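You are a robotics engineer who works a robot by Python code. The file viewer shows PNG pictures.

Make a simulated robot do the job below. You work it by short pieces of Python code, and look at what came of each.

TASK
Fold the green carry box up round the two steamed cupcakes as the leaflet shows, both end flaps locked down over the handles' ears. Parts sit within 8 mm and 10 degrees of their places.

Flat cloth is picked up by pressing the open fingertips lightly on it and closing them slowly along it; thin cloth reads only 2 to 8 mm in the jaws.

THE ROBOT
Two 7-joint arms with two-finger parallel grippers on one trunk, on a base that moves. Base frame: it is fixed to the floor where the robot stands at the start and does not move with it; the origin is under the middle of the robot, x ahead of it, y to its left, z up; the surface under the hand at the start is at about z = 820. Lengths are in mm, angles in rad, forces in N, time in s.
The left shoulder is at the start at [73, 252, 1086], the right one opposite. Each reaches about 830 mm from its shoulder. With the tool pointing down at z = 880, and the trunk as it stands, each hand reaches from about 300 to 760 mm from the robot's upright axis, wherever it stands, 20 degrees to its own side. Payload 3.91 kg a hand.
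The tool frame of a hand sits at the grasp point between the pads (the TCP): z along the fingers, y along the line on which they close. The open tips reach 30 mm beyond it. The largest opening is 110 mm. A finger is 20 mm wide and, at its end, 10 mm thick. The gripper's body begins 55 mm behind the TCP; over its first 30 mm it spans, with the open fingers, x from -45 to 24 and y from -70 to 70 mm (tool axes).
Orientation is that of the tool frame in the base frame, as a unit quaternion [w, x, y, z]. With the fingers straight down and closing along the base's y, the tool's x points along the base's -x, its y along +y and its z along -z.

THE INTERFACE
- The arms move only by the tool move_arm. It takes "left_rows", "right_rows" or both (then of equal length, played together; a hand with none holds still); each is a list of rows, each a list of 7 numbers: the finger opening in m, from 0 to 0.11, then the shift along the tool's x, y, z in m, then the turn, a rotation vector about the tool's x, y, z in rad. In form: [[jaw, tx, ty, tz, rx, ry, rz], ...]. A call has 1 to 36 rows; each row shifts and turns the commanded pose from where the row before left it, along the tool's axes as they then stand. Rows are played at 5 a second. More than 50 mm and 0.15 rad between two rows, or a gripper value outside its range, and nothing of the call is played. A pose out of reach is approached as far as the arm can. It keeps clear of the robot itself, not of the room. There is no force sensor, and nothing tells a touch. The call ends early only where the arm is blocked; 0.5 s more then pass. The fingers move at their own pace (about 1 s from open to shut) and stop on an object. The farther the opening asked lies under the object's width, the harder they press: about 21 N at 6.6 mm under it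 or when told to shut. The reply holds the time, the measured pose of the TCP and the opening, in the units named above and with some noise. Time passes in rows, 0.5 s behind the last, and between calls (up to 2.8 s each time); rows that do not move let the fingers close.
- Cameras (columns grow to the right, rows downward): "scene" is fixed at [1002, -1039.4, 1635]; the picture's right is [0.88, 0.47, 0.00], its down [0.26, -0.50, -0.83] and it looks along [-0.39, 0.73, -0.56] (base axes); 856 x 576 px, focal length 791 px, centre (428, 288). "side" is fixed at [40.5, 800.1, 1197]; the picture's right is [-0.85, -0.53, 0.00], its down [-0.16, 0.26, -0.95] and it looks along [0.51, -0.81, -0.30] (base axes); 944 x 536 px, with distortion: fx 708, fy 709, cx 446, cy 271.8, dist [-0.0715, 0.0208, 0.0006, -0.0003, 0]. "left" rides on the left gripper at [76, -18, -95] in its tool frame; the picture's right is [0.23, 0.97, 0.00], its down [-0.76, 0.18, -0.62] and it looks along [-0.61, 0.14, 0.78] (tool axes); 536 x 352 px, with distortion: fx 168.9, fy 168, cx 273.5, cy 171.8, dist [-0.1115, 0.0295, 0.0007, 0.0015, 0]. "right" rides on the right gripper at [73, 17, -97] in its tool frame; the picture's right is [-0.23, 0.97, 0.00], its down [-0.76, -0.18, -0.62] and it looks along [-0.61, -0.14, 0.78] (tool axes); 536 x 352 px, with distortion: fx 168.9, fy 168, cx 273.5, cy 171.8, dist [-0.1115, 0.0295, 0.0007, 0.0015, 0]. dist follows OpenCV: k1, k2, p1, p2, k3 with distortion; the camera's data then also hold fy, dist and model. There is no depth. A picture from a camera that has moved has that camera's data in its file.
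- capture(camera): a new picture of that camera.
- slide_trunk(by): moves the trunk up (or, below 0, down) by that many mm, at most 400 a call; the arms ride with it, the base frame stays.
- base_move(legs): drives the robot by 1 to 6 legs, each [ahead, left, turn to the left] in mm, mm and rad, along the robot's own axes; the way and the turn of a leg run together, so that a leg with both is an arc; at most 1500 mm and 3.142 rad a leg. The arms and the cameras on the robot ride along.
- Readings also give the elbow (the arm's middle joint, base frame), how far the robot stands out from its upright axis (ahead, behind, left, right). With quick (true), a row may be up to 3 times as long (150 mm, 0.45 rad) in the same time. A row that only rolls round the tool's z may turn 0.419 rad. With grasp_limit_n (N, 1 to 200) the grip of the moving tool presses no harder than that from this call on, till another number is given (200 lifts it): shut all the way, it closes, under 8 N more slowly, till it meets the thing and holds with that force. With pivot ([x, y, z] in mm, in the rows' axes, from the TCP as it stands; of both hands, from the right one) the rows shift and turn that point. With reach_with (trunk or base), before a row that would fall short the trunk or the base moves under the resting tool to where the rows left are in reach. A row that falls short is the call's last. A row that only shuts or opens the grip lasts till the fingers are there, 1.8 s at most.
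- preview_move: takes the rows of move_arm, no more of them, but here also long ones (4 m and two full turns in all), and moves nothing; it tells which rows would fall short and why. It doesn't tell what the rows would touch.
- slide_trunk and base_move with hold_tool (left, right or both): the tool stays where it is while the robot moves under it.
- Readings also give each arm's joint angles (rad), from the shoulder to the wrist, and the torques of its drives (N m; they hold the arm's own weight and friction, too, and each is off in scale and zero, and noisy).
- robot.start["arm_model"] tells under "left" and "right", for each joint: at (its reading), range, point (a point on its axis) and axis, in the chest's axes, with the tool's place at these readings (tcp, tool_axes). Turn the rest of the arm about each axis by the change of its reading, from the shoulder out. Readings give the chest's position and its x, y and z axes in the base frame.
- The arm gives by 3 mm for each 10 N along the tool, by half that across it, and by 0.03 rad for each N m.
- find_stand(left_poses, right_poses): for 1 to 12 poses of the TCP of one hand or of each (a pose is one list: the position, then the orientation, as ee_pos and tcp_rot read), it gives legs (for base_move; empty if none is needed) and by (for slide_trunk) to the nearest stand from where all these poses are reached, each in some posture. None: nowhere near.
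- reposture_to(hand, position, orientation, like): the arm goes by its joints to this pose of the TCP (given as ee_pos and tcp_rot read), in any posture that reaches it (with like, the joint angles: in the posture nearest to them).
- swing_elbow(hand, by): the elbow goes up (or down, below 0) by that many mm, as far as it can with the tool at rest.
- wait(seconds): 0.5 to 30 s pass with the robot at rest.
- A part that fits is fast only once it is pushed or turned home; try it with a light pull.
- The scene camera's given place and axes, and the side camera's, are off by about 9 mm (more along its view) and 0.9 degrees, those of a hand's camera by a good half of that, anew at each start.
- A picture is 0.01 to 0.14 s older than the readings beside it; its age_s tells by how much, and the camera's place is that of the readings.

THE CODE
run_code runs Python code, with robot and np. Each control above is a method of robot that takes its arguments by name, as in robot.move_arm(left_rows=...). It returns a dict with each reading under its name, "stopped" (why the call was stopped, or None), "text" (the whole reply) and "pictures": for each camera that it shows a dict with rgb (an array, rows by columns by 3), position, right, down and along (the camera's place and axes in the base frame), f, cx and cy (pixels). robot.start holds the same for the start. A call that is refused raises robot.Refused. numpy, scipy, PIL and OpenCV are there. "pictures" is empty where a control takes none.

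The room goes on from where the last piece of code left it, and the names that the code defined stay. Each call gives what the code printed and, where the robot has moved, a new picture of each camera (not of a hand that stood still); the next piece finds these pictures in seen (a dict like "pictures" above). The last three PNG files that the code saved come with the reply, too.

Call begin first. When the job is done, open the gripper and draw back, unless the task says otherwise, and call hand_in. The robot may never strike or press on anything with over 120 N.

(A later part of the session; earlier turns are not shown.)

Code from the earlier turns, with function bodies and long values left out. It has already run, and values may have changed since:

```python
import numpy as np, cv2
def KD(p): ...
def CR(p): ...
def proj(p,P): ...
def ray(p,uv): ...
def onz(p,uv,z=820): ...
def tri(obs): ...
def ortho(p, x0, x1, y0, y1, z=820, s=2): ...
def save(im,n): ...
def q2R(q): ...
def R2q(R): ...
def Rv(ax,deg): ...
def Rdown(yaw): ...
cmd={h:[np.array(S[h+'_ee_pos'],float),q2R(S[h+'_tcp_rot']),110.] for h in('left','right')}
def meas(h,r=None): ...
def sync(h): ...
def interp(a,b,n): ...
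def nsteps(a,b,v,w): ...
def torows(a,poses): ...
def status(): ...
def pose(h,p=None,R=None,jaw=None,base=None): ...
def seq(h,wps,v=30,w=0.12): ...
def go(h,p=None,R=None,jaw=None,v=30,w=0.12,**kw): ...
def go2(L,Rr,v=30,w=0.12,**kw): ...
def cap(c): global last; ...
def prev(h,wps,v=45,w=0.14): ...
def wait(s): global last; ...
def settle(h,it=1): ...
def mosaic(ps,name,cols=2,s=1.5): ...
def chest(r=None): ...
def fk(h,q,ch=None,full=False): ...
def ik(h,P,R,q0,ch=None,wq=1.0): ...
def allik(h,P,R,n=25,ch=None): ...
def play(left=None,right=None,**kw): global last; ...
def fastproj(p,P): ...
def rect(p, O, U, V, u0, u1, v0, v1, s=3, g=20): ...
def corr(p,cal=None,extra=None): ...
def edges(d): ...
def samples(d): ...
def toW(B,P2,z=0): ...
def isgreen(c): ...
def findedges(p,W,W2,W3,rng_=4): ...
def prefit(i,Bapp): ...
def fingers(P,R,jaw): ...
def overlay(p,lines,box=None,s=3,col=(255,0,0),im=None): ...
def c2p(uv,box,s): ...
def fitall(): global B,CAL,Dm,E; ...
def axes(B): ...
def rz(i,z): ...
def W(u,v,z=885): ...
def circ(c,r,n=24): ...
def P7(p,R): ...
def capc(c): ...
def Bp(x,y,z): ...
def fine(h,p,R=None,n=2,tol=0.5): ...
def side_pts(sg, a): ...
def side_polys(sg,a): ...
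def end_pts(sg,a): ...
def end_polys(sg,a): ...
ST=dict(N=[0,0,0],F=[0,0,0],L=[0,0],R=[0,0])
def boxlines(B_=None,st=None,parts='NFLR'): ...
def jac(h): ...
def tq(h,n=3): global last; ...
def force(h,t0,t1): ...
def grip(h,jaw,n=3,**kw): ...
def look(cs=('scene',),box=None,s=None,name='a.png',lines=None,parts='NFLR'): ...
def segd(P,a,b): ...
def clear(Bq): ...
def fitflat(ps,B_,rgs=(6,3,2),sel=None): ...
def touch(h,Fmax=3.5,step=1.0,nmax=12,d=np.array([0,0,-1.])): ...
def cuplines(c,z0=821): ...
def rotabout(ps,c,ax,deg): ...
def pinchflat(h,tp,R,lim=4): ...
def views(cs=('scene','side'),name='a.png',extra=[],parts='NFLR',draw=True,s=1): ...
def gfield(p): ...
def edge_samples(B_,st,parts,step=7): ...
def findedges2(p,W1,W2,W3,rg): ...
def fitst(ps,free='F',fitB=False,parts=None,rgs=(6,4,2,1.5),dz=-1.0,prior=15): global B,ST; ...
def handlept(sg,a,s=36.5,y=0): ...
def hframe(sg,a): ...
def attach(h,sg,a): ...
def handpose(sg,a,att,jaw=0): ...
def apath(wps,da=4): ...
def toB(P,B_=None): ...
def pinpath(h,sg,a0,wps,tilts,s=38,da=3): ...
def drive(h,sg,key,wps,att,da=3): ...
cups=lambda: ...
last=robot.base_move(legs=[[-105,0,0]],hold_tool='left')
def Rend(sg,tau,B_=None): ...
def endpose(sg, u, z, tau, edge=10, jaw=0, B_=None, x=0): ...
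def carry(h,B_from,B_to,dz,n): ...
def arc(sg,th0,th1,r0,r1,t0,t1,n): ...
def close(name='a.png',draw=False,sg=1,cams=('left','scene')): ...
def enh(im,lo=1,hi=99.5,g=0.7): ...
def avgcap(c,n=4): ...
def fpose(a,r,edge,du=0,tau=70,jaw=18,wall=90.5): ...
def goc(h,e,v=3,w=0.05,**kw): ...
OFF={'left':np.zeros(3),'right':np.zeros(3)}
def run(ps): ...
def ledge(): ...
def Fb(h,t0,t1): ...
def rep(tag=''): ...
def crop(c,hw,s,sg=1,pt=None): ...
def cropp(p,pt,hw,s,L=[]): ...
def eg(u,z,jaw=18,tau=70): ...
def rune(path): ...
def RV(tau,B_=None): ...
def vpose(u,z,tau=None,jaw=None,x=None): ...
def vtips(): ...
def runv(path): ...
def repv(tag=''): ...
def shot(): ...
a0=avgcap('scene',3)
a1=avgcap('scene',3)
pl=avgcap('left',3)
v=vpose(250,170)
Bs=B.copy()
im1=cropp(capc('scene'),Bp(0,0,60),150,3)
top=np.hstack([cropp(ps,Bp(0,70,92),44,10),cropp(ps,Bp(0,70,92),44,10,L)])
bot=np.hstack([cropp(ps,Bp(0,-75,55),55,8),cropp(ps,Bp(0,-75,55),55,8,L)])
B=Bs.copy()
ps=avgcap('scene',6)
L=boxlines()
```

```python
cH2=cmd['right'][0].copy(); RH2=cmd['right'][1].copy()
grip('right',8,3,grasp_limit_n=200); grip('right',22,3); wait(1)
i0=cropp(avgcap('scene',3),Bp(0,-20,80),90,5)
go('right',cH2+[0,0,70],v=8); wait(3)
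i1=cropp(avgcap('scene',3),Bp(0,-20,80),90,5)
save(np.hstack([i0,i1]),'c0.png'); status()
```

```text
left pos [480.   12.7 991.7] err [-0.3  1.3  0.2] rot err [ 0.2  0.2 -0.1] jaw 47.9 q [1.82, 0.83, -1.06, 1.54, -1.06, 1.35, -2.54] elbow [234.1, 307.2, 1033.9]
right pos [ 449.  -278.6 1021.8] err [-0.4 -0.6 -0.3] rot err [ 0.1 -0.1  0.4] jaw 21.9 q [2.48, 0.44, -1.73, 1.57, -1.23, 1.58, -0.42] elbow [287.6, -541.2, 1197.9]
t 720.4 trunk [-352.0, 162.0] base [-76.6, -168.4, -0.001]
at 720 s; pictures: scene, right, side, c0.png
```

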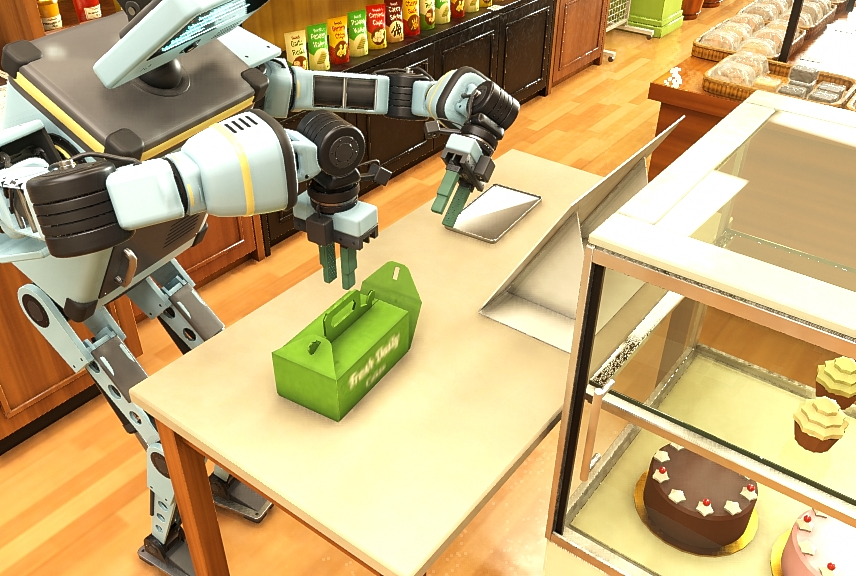

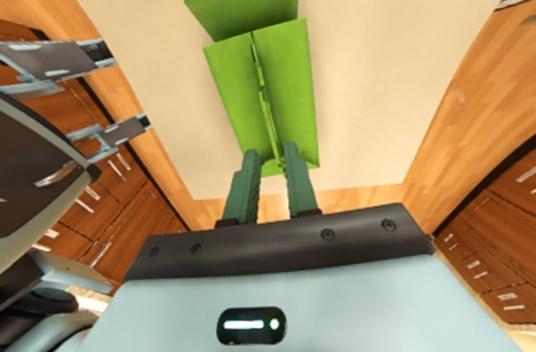

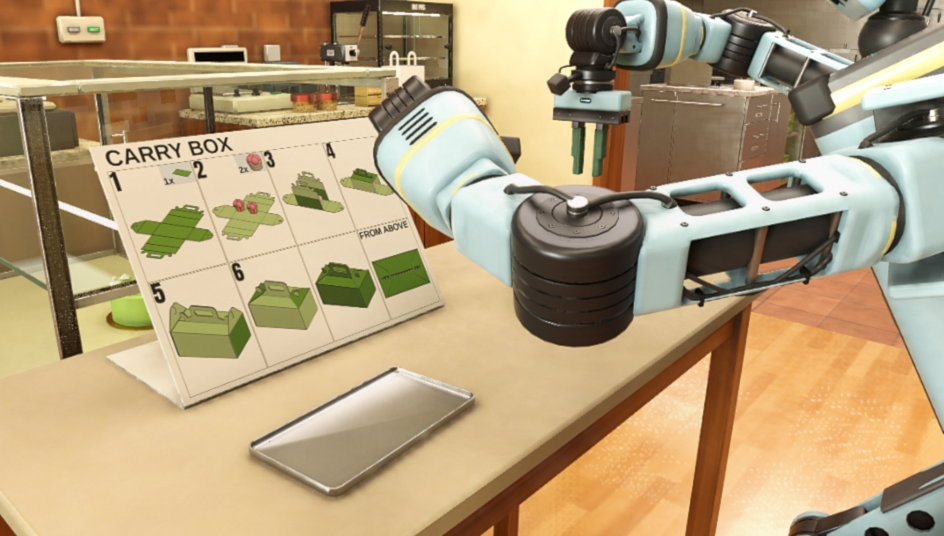

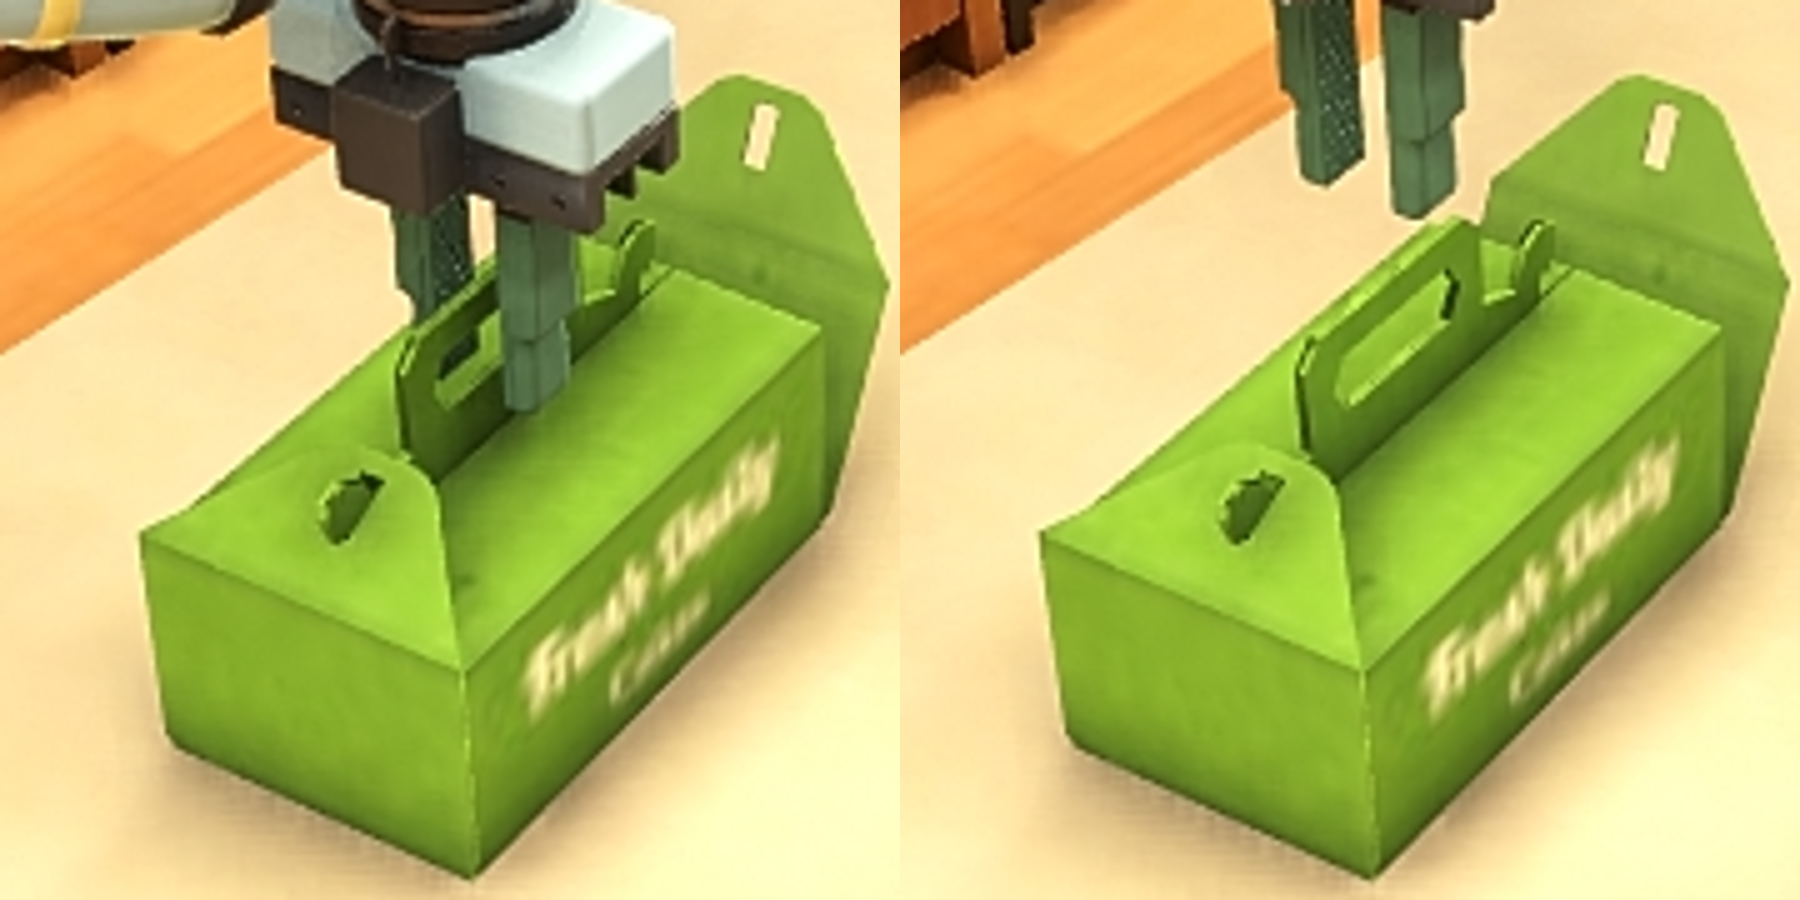

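```python
pr0=avgcap('right',2)
go('right',None,Rv([0,0,1],-90)@RH2,w=0.14); pr1=avgcap('right',2)
go('right',None,Rv([0,0,1],-180)@RH2,w=0.14); wait(0.5)
ps=avgcap('scene',4); pr=avgcap('right',3); pl=avgcap('left',3)
ST['N']=[90,180,90]; ST['F']=[90,180,90]; ST['R']=[89.5,155]
Bk=B.copy(); STk={k:list(v) for k,v in ST.items()}
fitst([ps,pr,pl,pr0,pr1],'L',True,rgs=(3,2,1.5))
L=boxlines()
save(np.vstack([np.hstack([cropp(ps,Bp(0,0,60),112,4,L),cropp(pr,Bp(0,0,60),112,4,L)]),np.hstack([cropp(pl,Bp(0,0,60),112,4,L),cropp(pr1,Bp(0,0,60),112,4,L)])]),'c0.png'); status()
print(np.degrees(np.arctan2(meas('right')[1][1,1],meas('right')[1][0,1])))
```

```text
B [ 448.8 -277.8  820.6   -2.7] {'N': [90, 180, 90], 'F': [90, 180, 90], 'L': [61.0, 62.3], 'R': [89.5, 155.0]} n [94, 38, 73, 28, 81] med 0.34
left pos [480.   12.7 991.7] err [-0.3  1.3  0.2] rot err [ 0.2  0.2 -0.1] jaw 47.9 q [1.82, 0.83, -1.06, 1.54, -1.06, 1.35, -2.54] elbow [232.7, 310.1, 1034.5]
right pos [ 448.6 -277.8 1020.2] err [-0.8  0.2 -1.9] rot err [-0.  -0.2  0.1] jaw 21.9 q [2.69, 0.38, -2.02, 1.58, -1.03, 1.38, 2.64] elbow [264.4, -522.7, 1253.5]
t 726.4 trunk [-352.0, 162.0] base [-76.6, -168.4, -0.001]
176.92116959067502
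at 726 s; pictures: scene, right, side, c0.png
```

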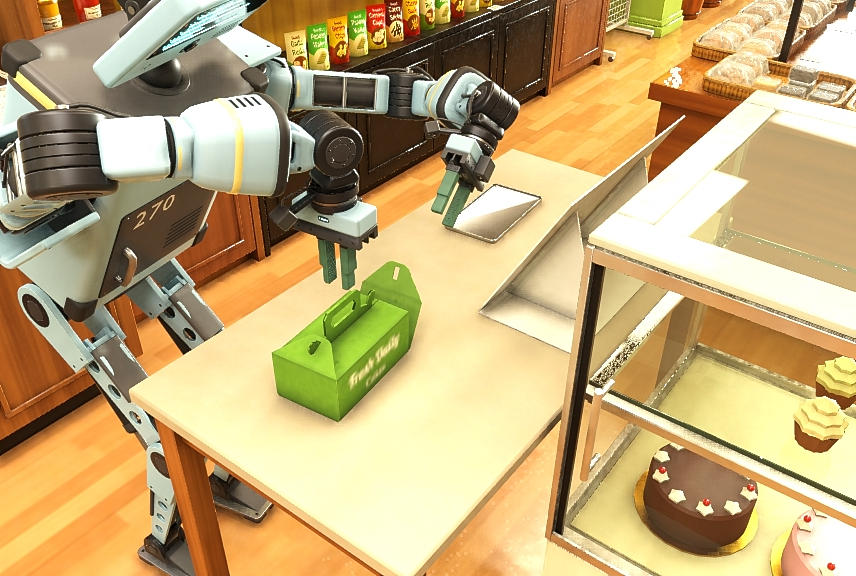

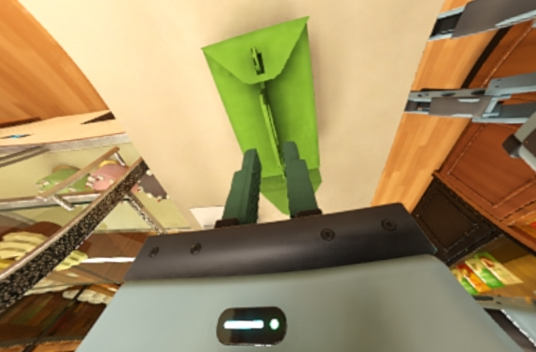

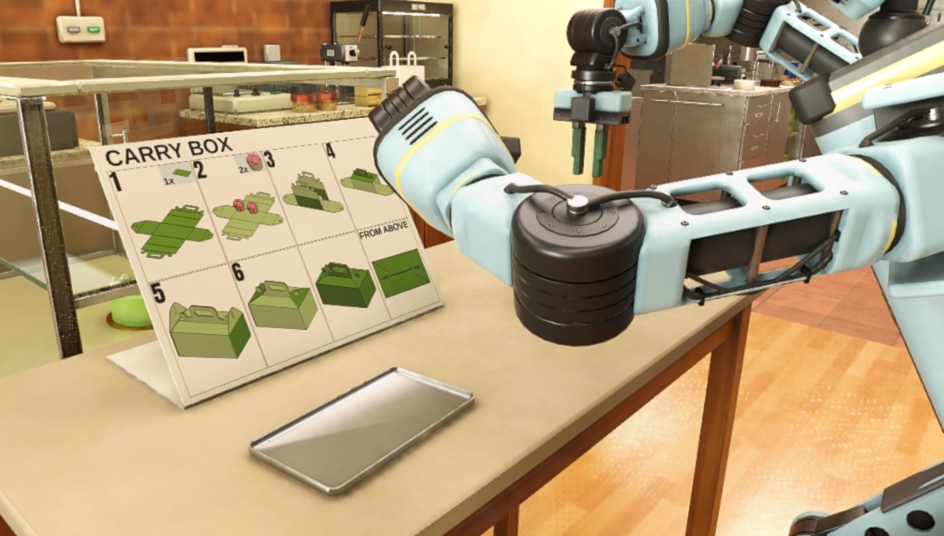

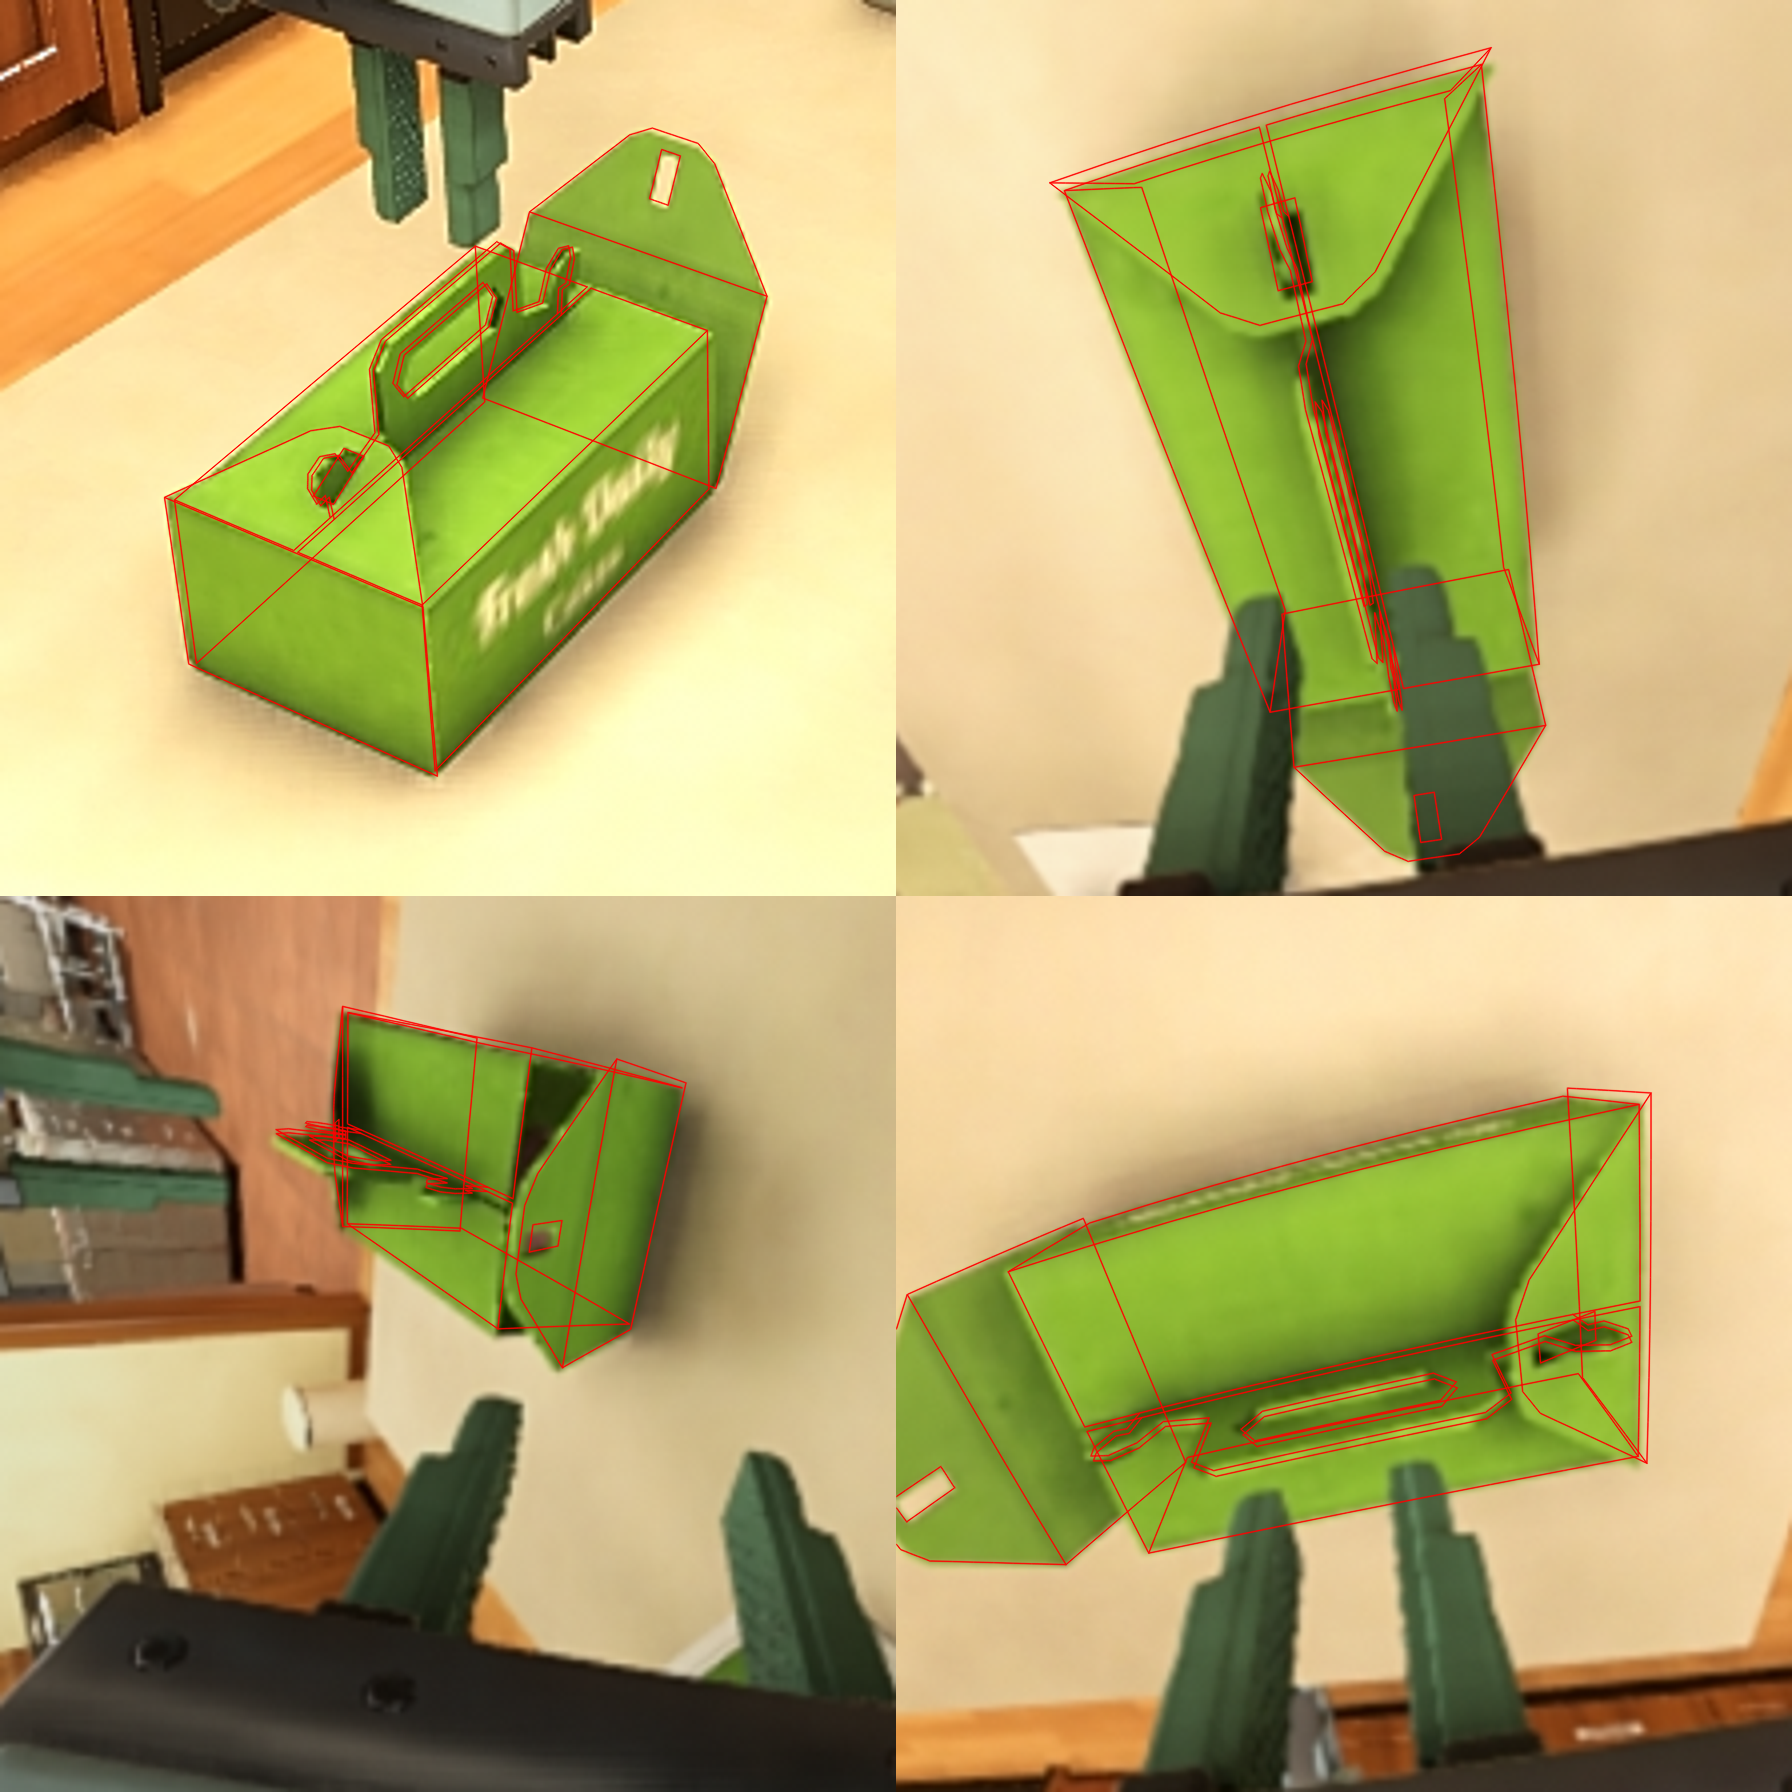

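```python
B=np.array([448.6,-277.4,820.6,-2.9]); ex,ey=axes(B)
RH=Rdown(B[3]+90); print(np.round(RH.T@cmd['right'][1],3))
tp=Bp(-0.3,0,130); go('right',tp+[0,0,30],RH,v=10); go('right',tp,v=6); print(fine('right',tp,RH,n=3))
for j in (14,9): grip('right',j,2,grasp_limit_n=20)
grip('right',0,4); wait(0.5); print(last['right_opening'],toB(meas('right')[0]))
pr=avgcap('right',4); ps=avgcap('scene',4)
save(np.hstack([cropp(pr,Bp(0,-65,95),55,8),cropp(ps,Bp(0,0,80),110,4)]),'c0.png'); status()
```

```text
[[ 1. -0. -0.]
 [ 0.  1. -0.]
 [ 0.  0.  1.]]
[-1.   0.5  0.2]
3.0 [ -1.3   0.4 130.3]
left pos [480.   12.7 991.7] err [-0.3  1.3  0.2] rot err [ 0.2  0.2 -0.1] jaw 47.9 q [1.82, 0.83, -1.06, 1.54, -1.06, 1.35, -2.54] elbow [232.7, 310.1, 1034.5]
right pos [ 447.3 -276.9  950.9] err [-0.5  0.4 -0.3] rot err [-0.2  0.  -0.1] jaw 3.0 q [2.59, 0.39, -2.08, 1.65, -1.13, 1.26, 2.7] elbow [283.0, -523.9, 1223.8]
t 735.5 trunk [-352.0, 162.0] base [-76.6, -168.4, -0.001]
at 736 s; pictures: scene, right, side, c0.png
```

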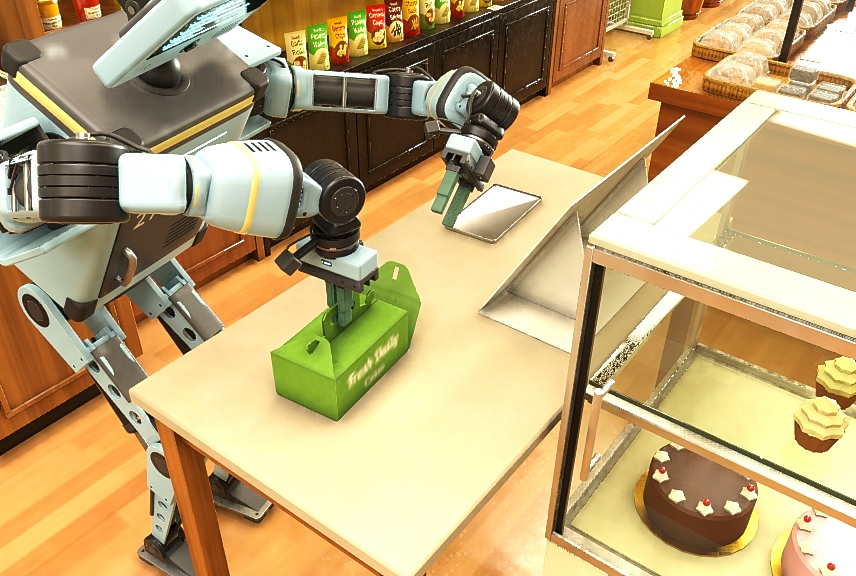

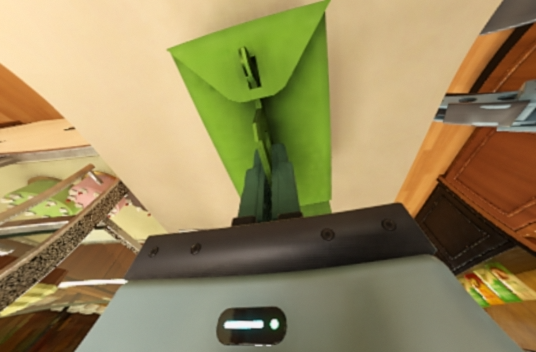

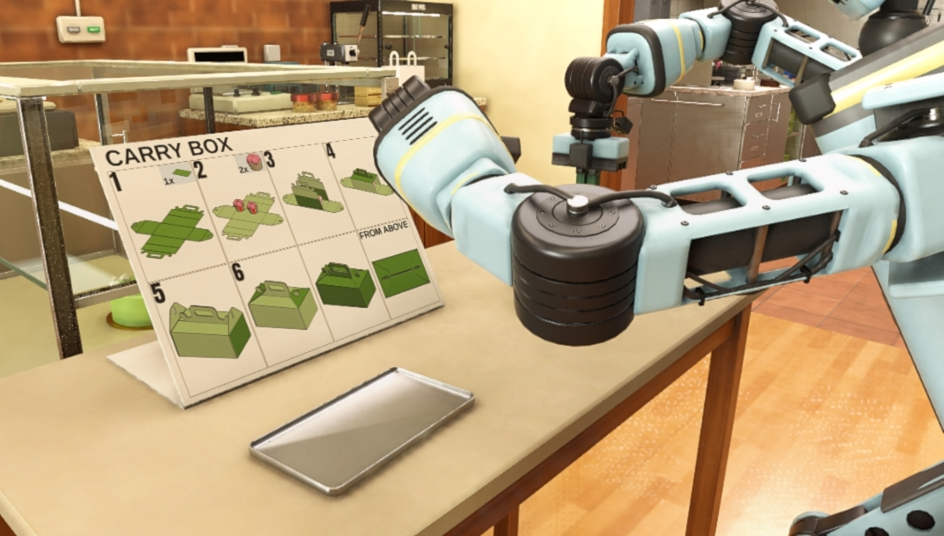

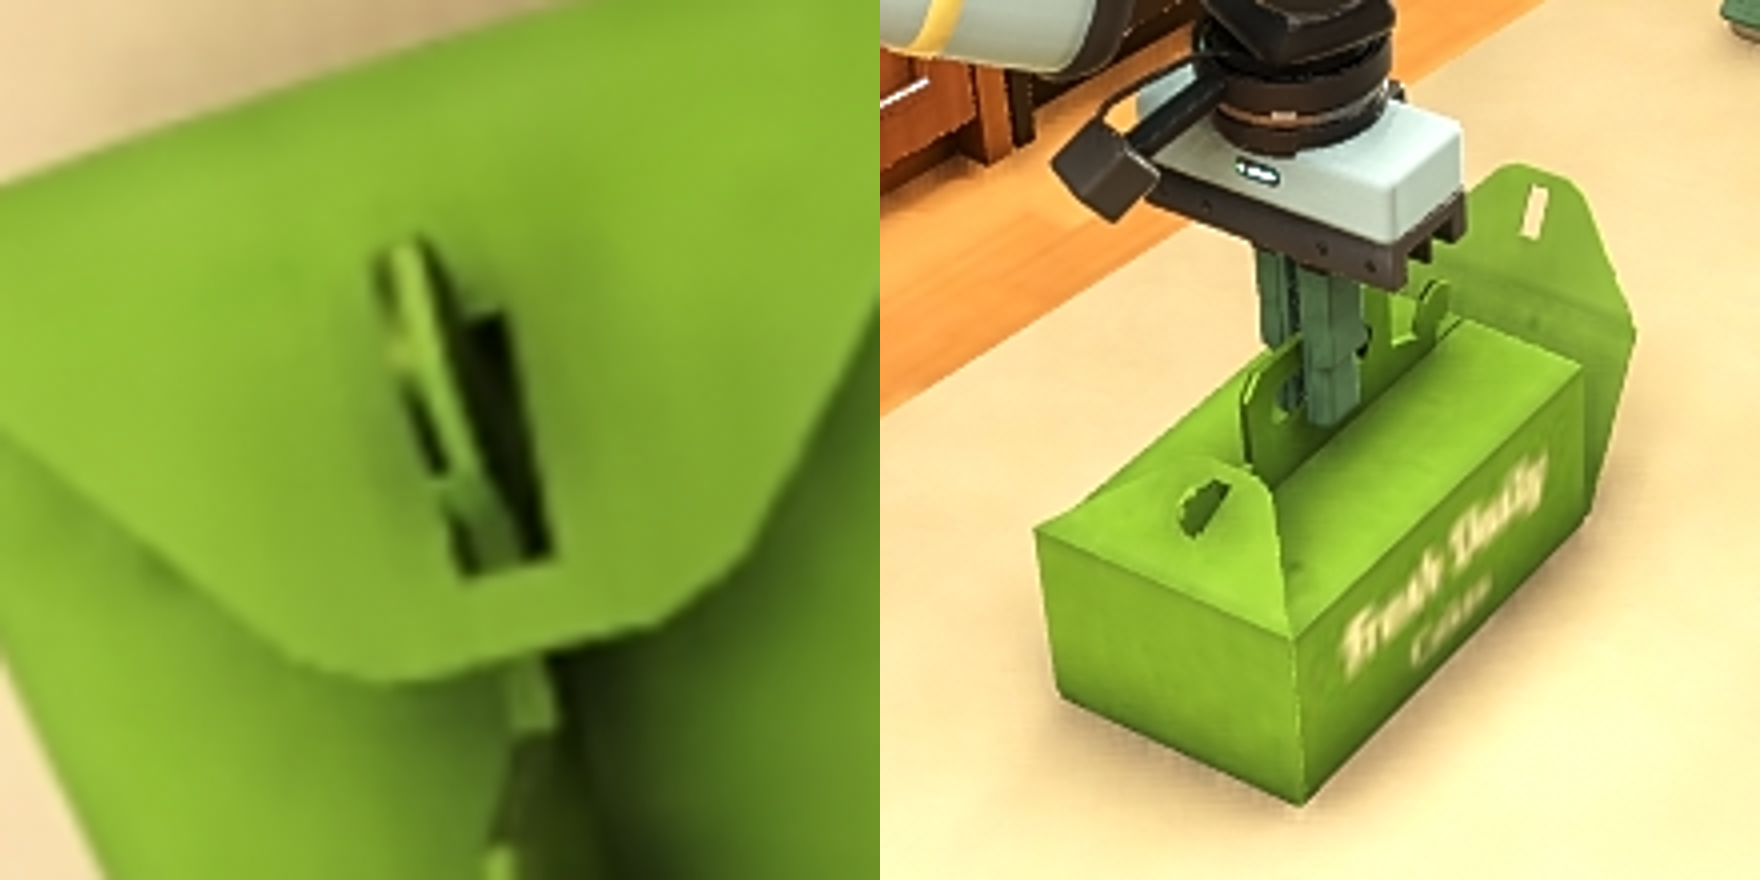

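```python
XV=17.5
def vflap(a,r,wall=90.5,du=0):
    # r = radius of the touching corner of the upper finger
    w=np.radians(wall); ar=np.radians(a)
    u=96+82*np.cos(w)+du+r*np.cos(ar)+1.0*np.sin(ar); z=82*np.sin(w)+r*np.sin(ar)-1.0*np.cos(ar)
    if a<130: u+=6.43; z-=7.66
    return (u,z)
print([np.round(vflap(a,42),1).tolist() for a in (98,110,120,129.9)],[np.round(vflap(a,32),1).tolist() for a in (130,140,150,158)])
u0,z0=vflap(62,42,61); print(u0,z0)
v=vpose(u0+22,z0+4); go('left',v[0],v[1],v=12); print(fine('left',v[0],v[1]))
ps=avgcap('scene',4); pl=avgcap('left',3); pr=avgcap('right',3)
fitst([ps,pr,pl],'L',True,rgs=(3,2,1.5)); ex,ey=axes(B)
print('holder',toB(meas('right')[0]))
L=boxlines()
save(np.hstack([cropp(ps,Bp(0,30,70),112,4,L),cropp(pl,Bp(0,100,80),112,4,L)]),'c0.png'); status()
```

```text
[[96.9, 116.1], [88.3, 114.1], [81.6, 111.2], [75.5, 107.2]] [[75.5, 107.2], [71.4, 103.3], [68.1, 98.9], [66.0, 94.9]]
162.785142090066 100.67314332271951
[0.  1.4 2.1]
B [ 448.1 -277.9  820.6   -3.1] {'N': [90, 180, 90], 'F': [90, 180, 90], 'L': [63.0, 61.1], 'R': [89.5, 155.0]} n [90, 15, 81] med 0.22
holder [ -0.9   1.  130.3]
left pos [477.4 -54.  928.3] err [-0.5  1.8 -0. ] rot err [ 0.1  0.2 -0. ] jaw 47.9 q [1.72, 0.73, -1.12, 1.59, -1.19, 1.18, -2.5] elbow [245.8, 284.3, 1000.7]
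right pos [ 447.3 -276.8  950.9] err [-0.5  0.5 -0.3] rot err [-0.2  0.  -0.1] jaw 3.0 q [2.59, 0.39, -2.08, 1.65, -1.13, 1.26, 2.7] elbow [283.0, -523.9, 1223.8]
t 739.7 trunk [-352.0, 162.0] base [-76.6, -168.4, -0.001]
at 740 s; pictures: scene, left, side, c0.png
```

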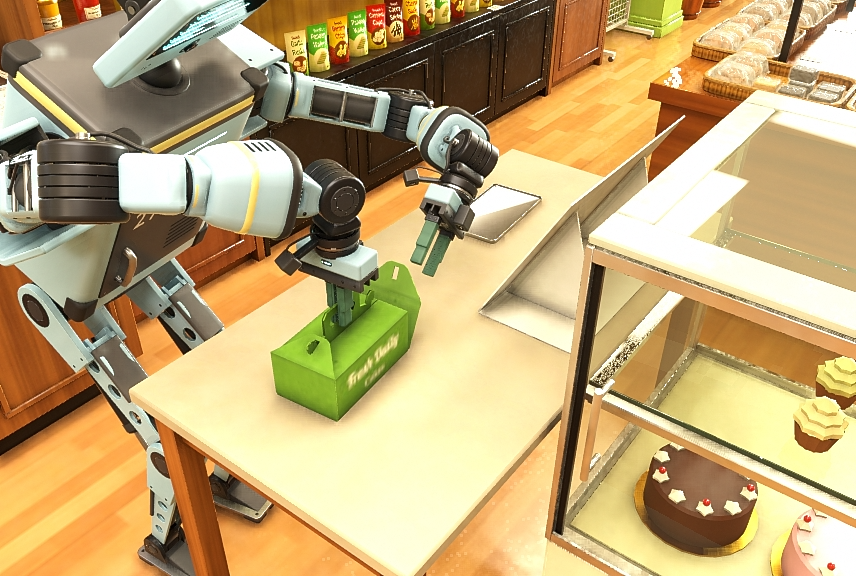

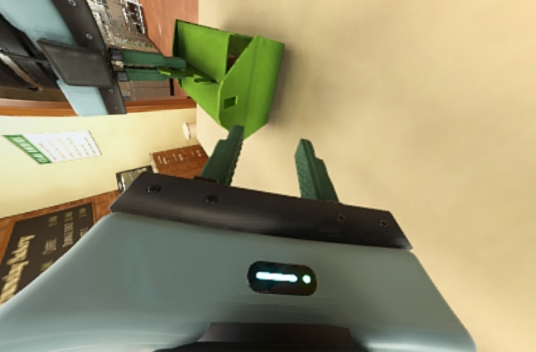

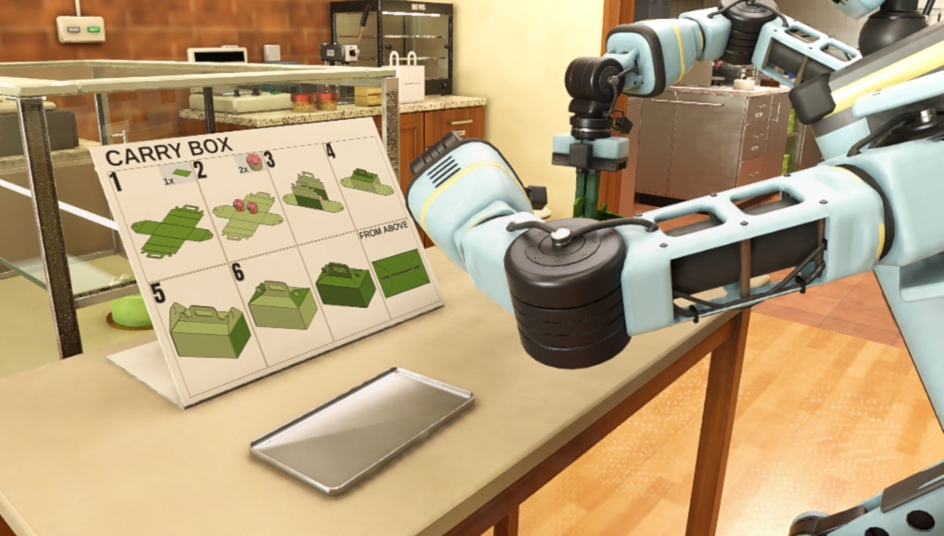

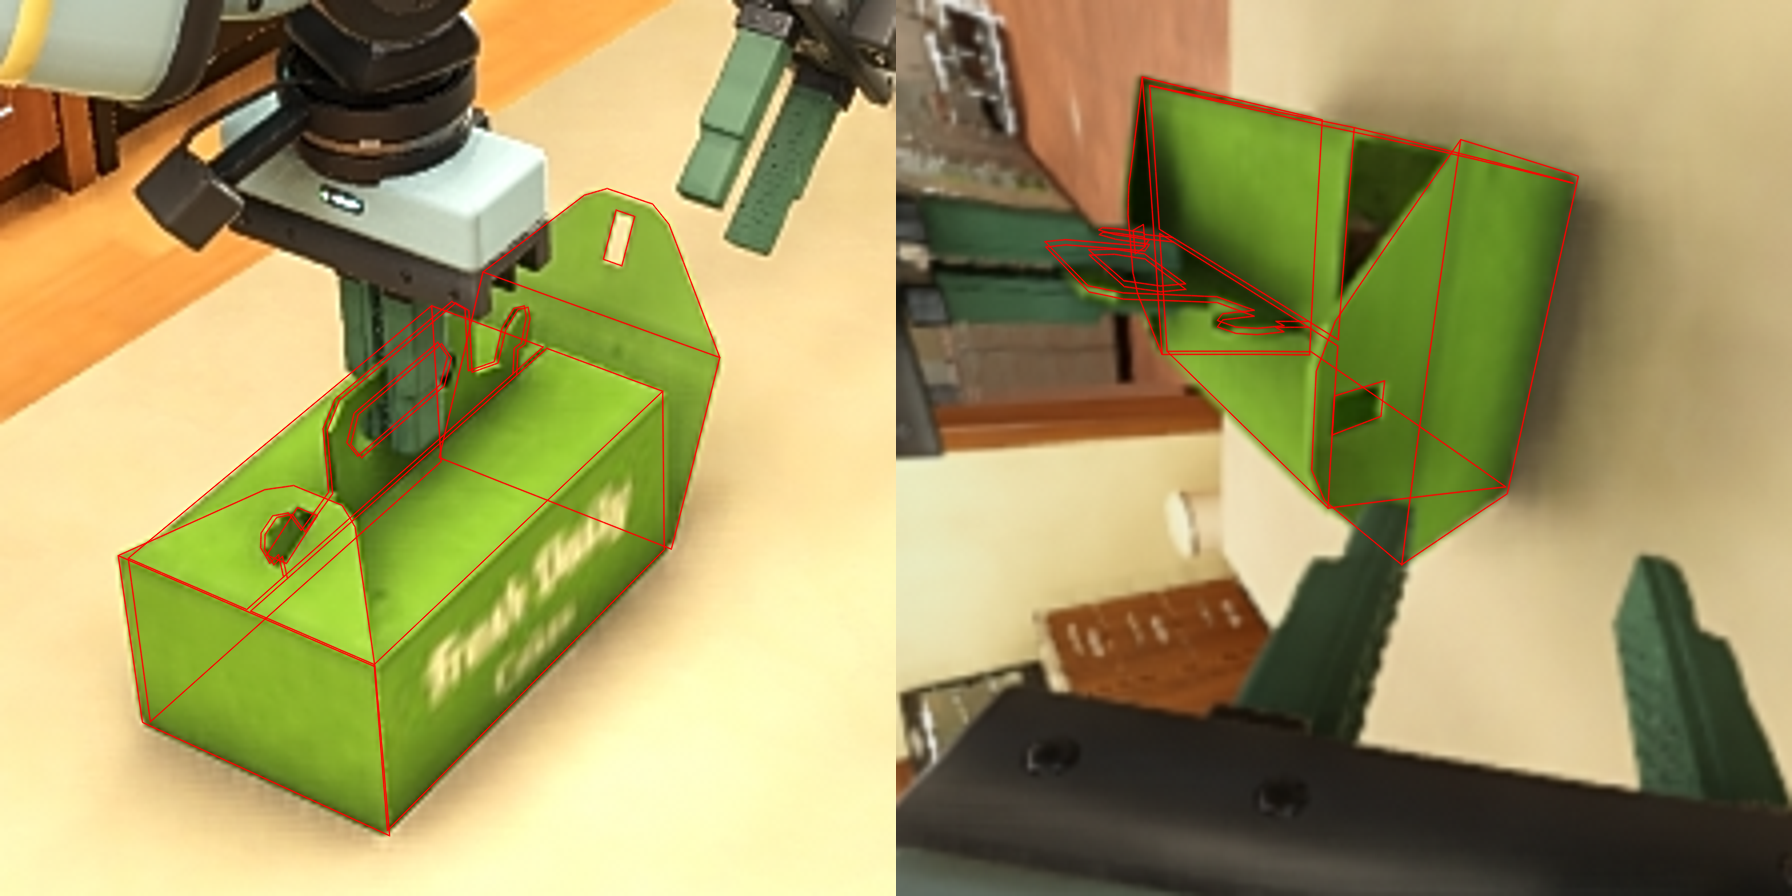

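```python
OFF['left']=np.array([0.8,-1.2,-0.3]); 
tl0,_=tq('left',2)
path=[(178,103),(172,102),(167,101)]+[vflap(w+8*min(1,(w-62)/8),42,w) for w in np.arange(62,90.1,2)]
runv(path); repv('wall'); ims=[shot()]
runv([vflap(a,42) for a in (101,104,107,110)]); repv('110'); ims.append(shot())
runv([vflap(a,42) for a in (113,116,119)]); repv('119'); ims.append(shot())
save(np.hstack(ims),'c0.png')
```

```text
wall P1 [ 18.7  97.9 114.9] P2 [ 18.8 128.6  78.2] F [-1.1  2.  -1.4] holder [ -0.9   0.8 130.3]
110 P1 [ 18.3  89.9 113.1] P2 [ 18.5 120.6  76.4] F [-2.2  3.5  0.3] holder [ -0.9   0.7 130.3]
119 P1 [ 17.5  83.2 109.8] P2 [ 17.6 114.1  72.8] F [-1.5  2.4  1.1] holder [ -0.9   0.8 130.3]
at 750 s; pictures: scene, left, side, c0.png
```

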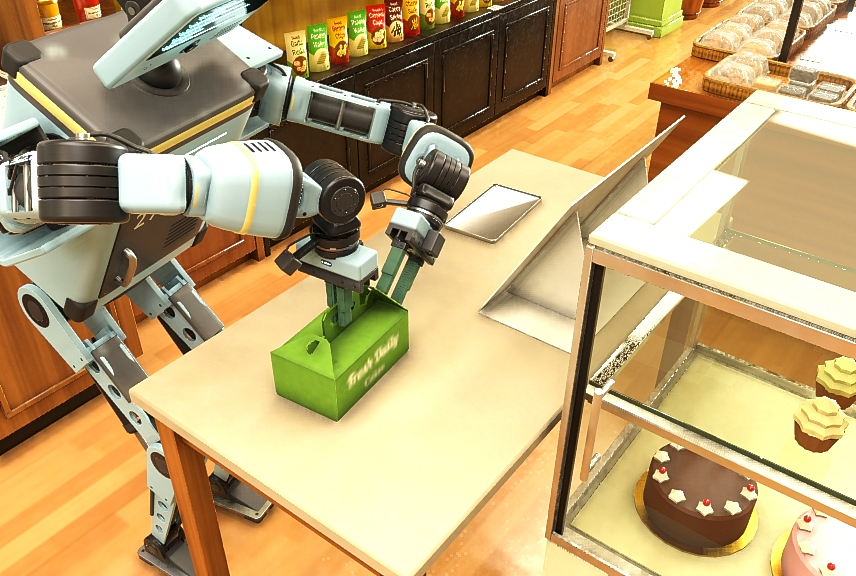

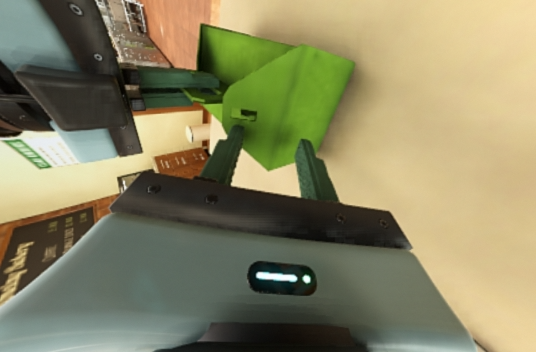

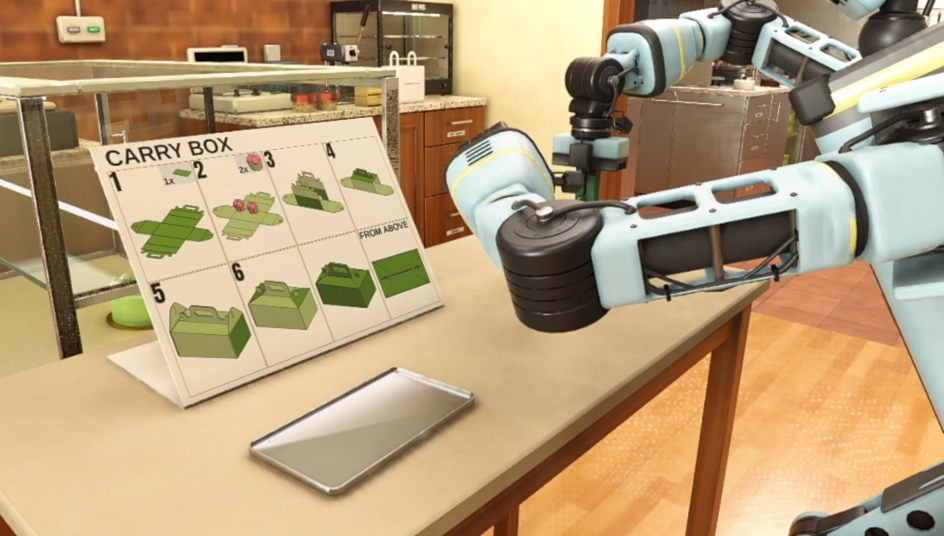

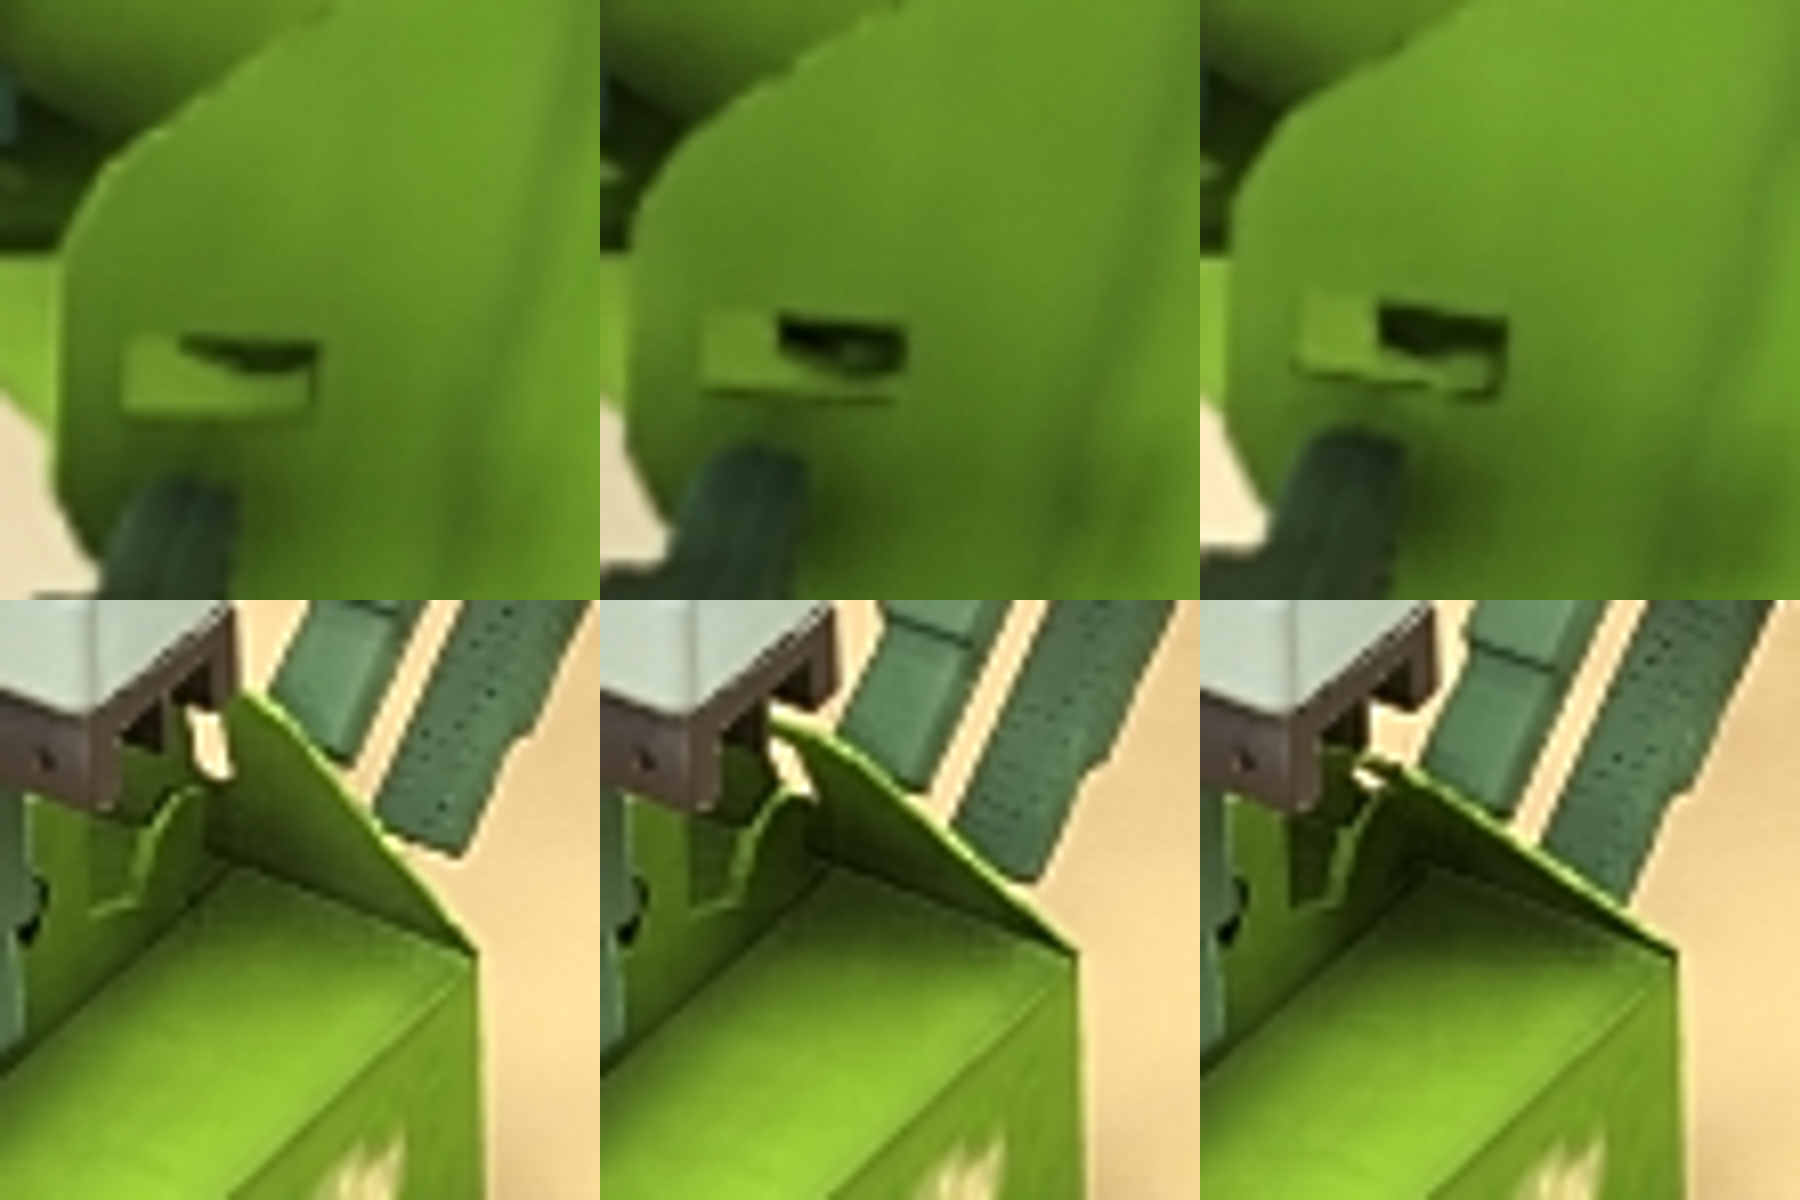

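```python
ims=[]
runv([vflap(a,42) for a in (122,125,128)]); repv('128'); ims.append(shot())
runv([(75.5,106.8),(74.5,105.2),(73.5,103.6),(72.7,102.2)]); repv('140'); ims.append(shot())
runv([(72,100.8),(71.4,99.5),(71,98.3)]); repv('149'); ims.append(shot())
save(np.hstack(ims),'c0.png')
```

```text
128 P1 [ 17.7  78.8 105.8] P2 [ 17.9 109.3  69.4] F [-3.   9.3  0.5] holder [ -0.5  -0.3 131.9]
140 P1 [ 17.6  73.7 101.2] P2 [ 17.7 104.4  64.4] F [-0.9  5.6  1.4] holder [ -0.6  -0.4 131.9]
149 P1 [16.5 70.6 97.1] P2 [ 16.6 101.3  60.3] F [-0.7  3.8  0.4] holder [ -0.5   0.3 131.9]
at 756 s; pictures: scene, left, side, c0.png
```

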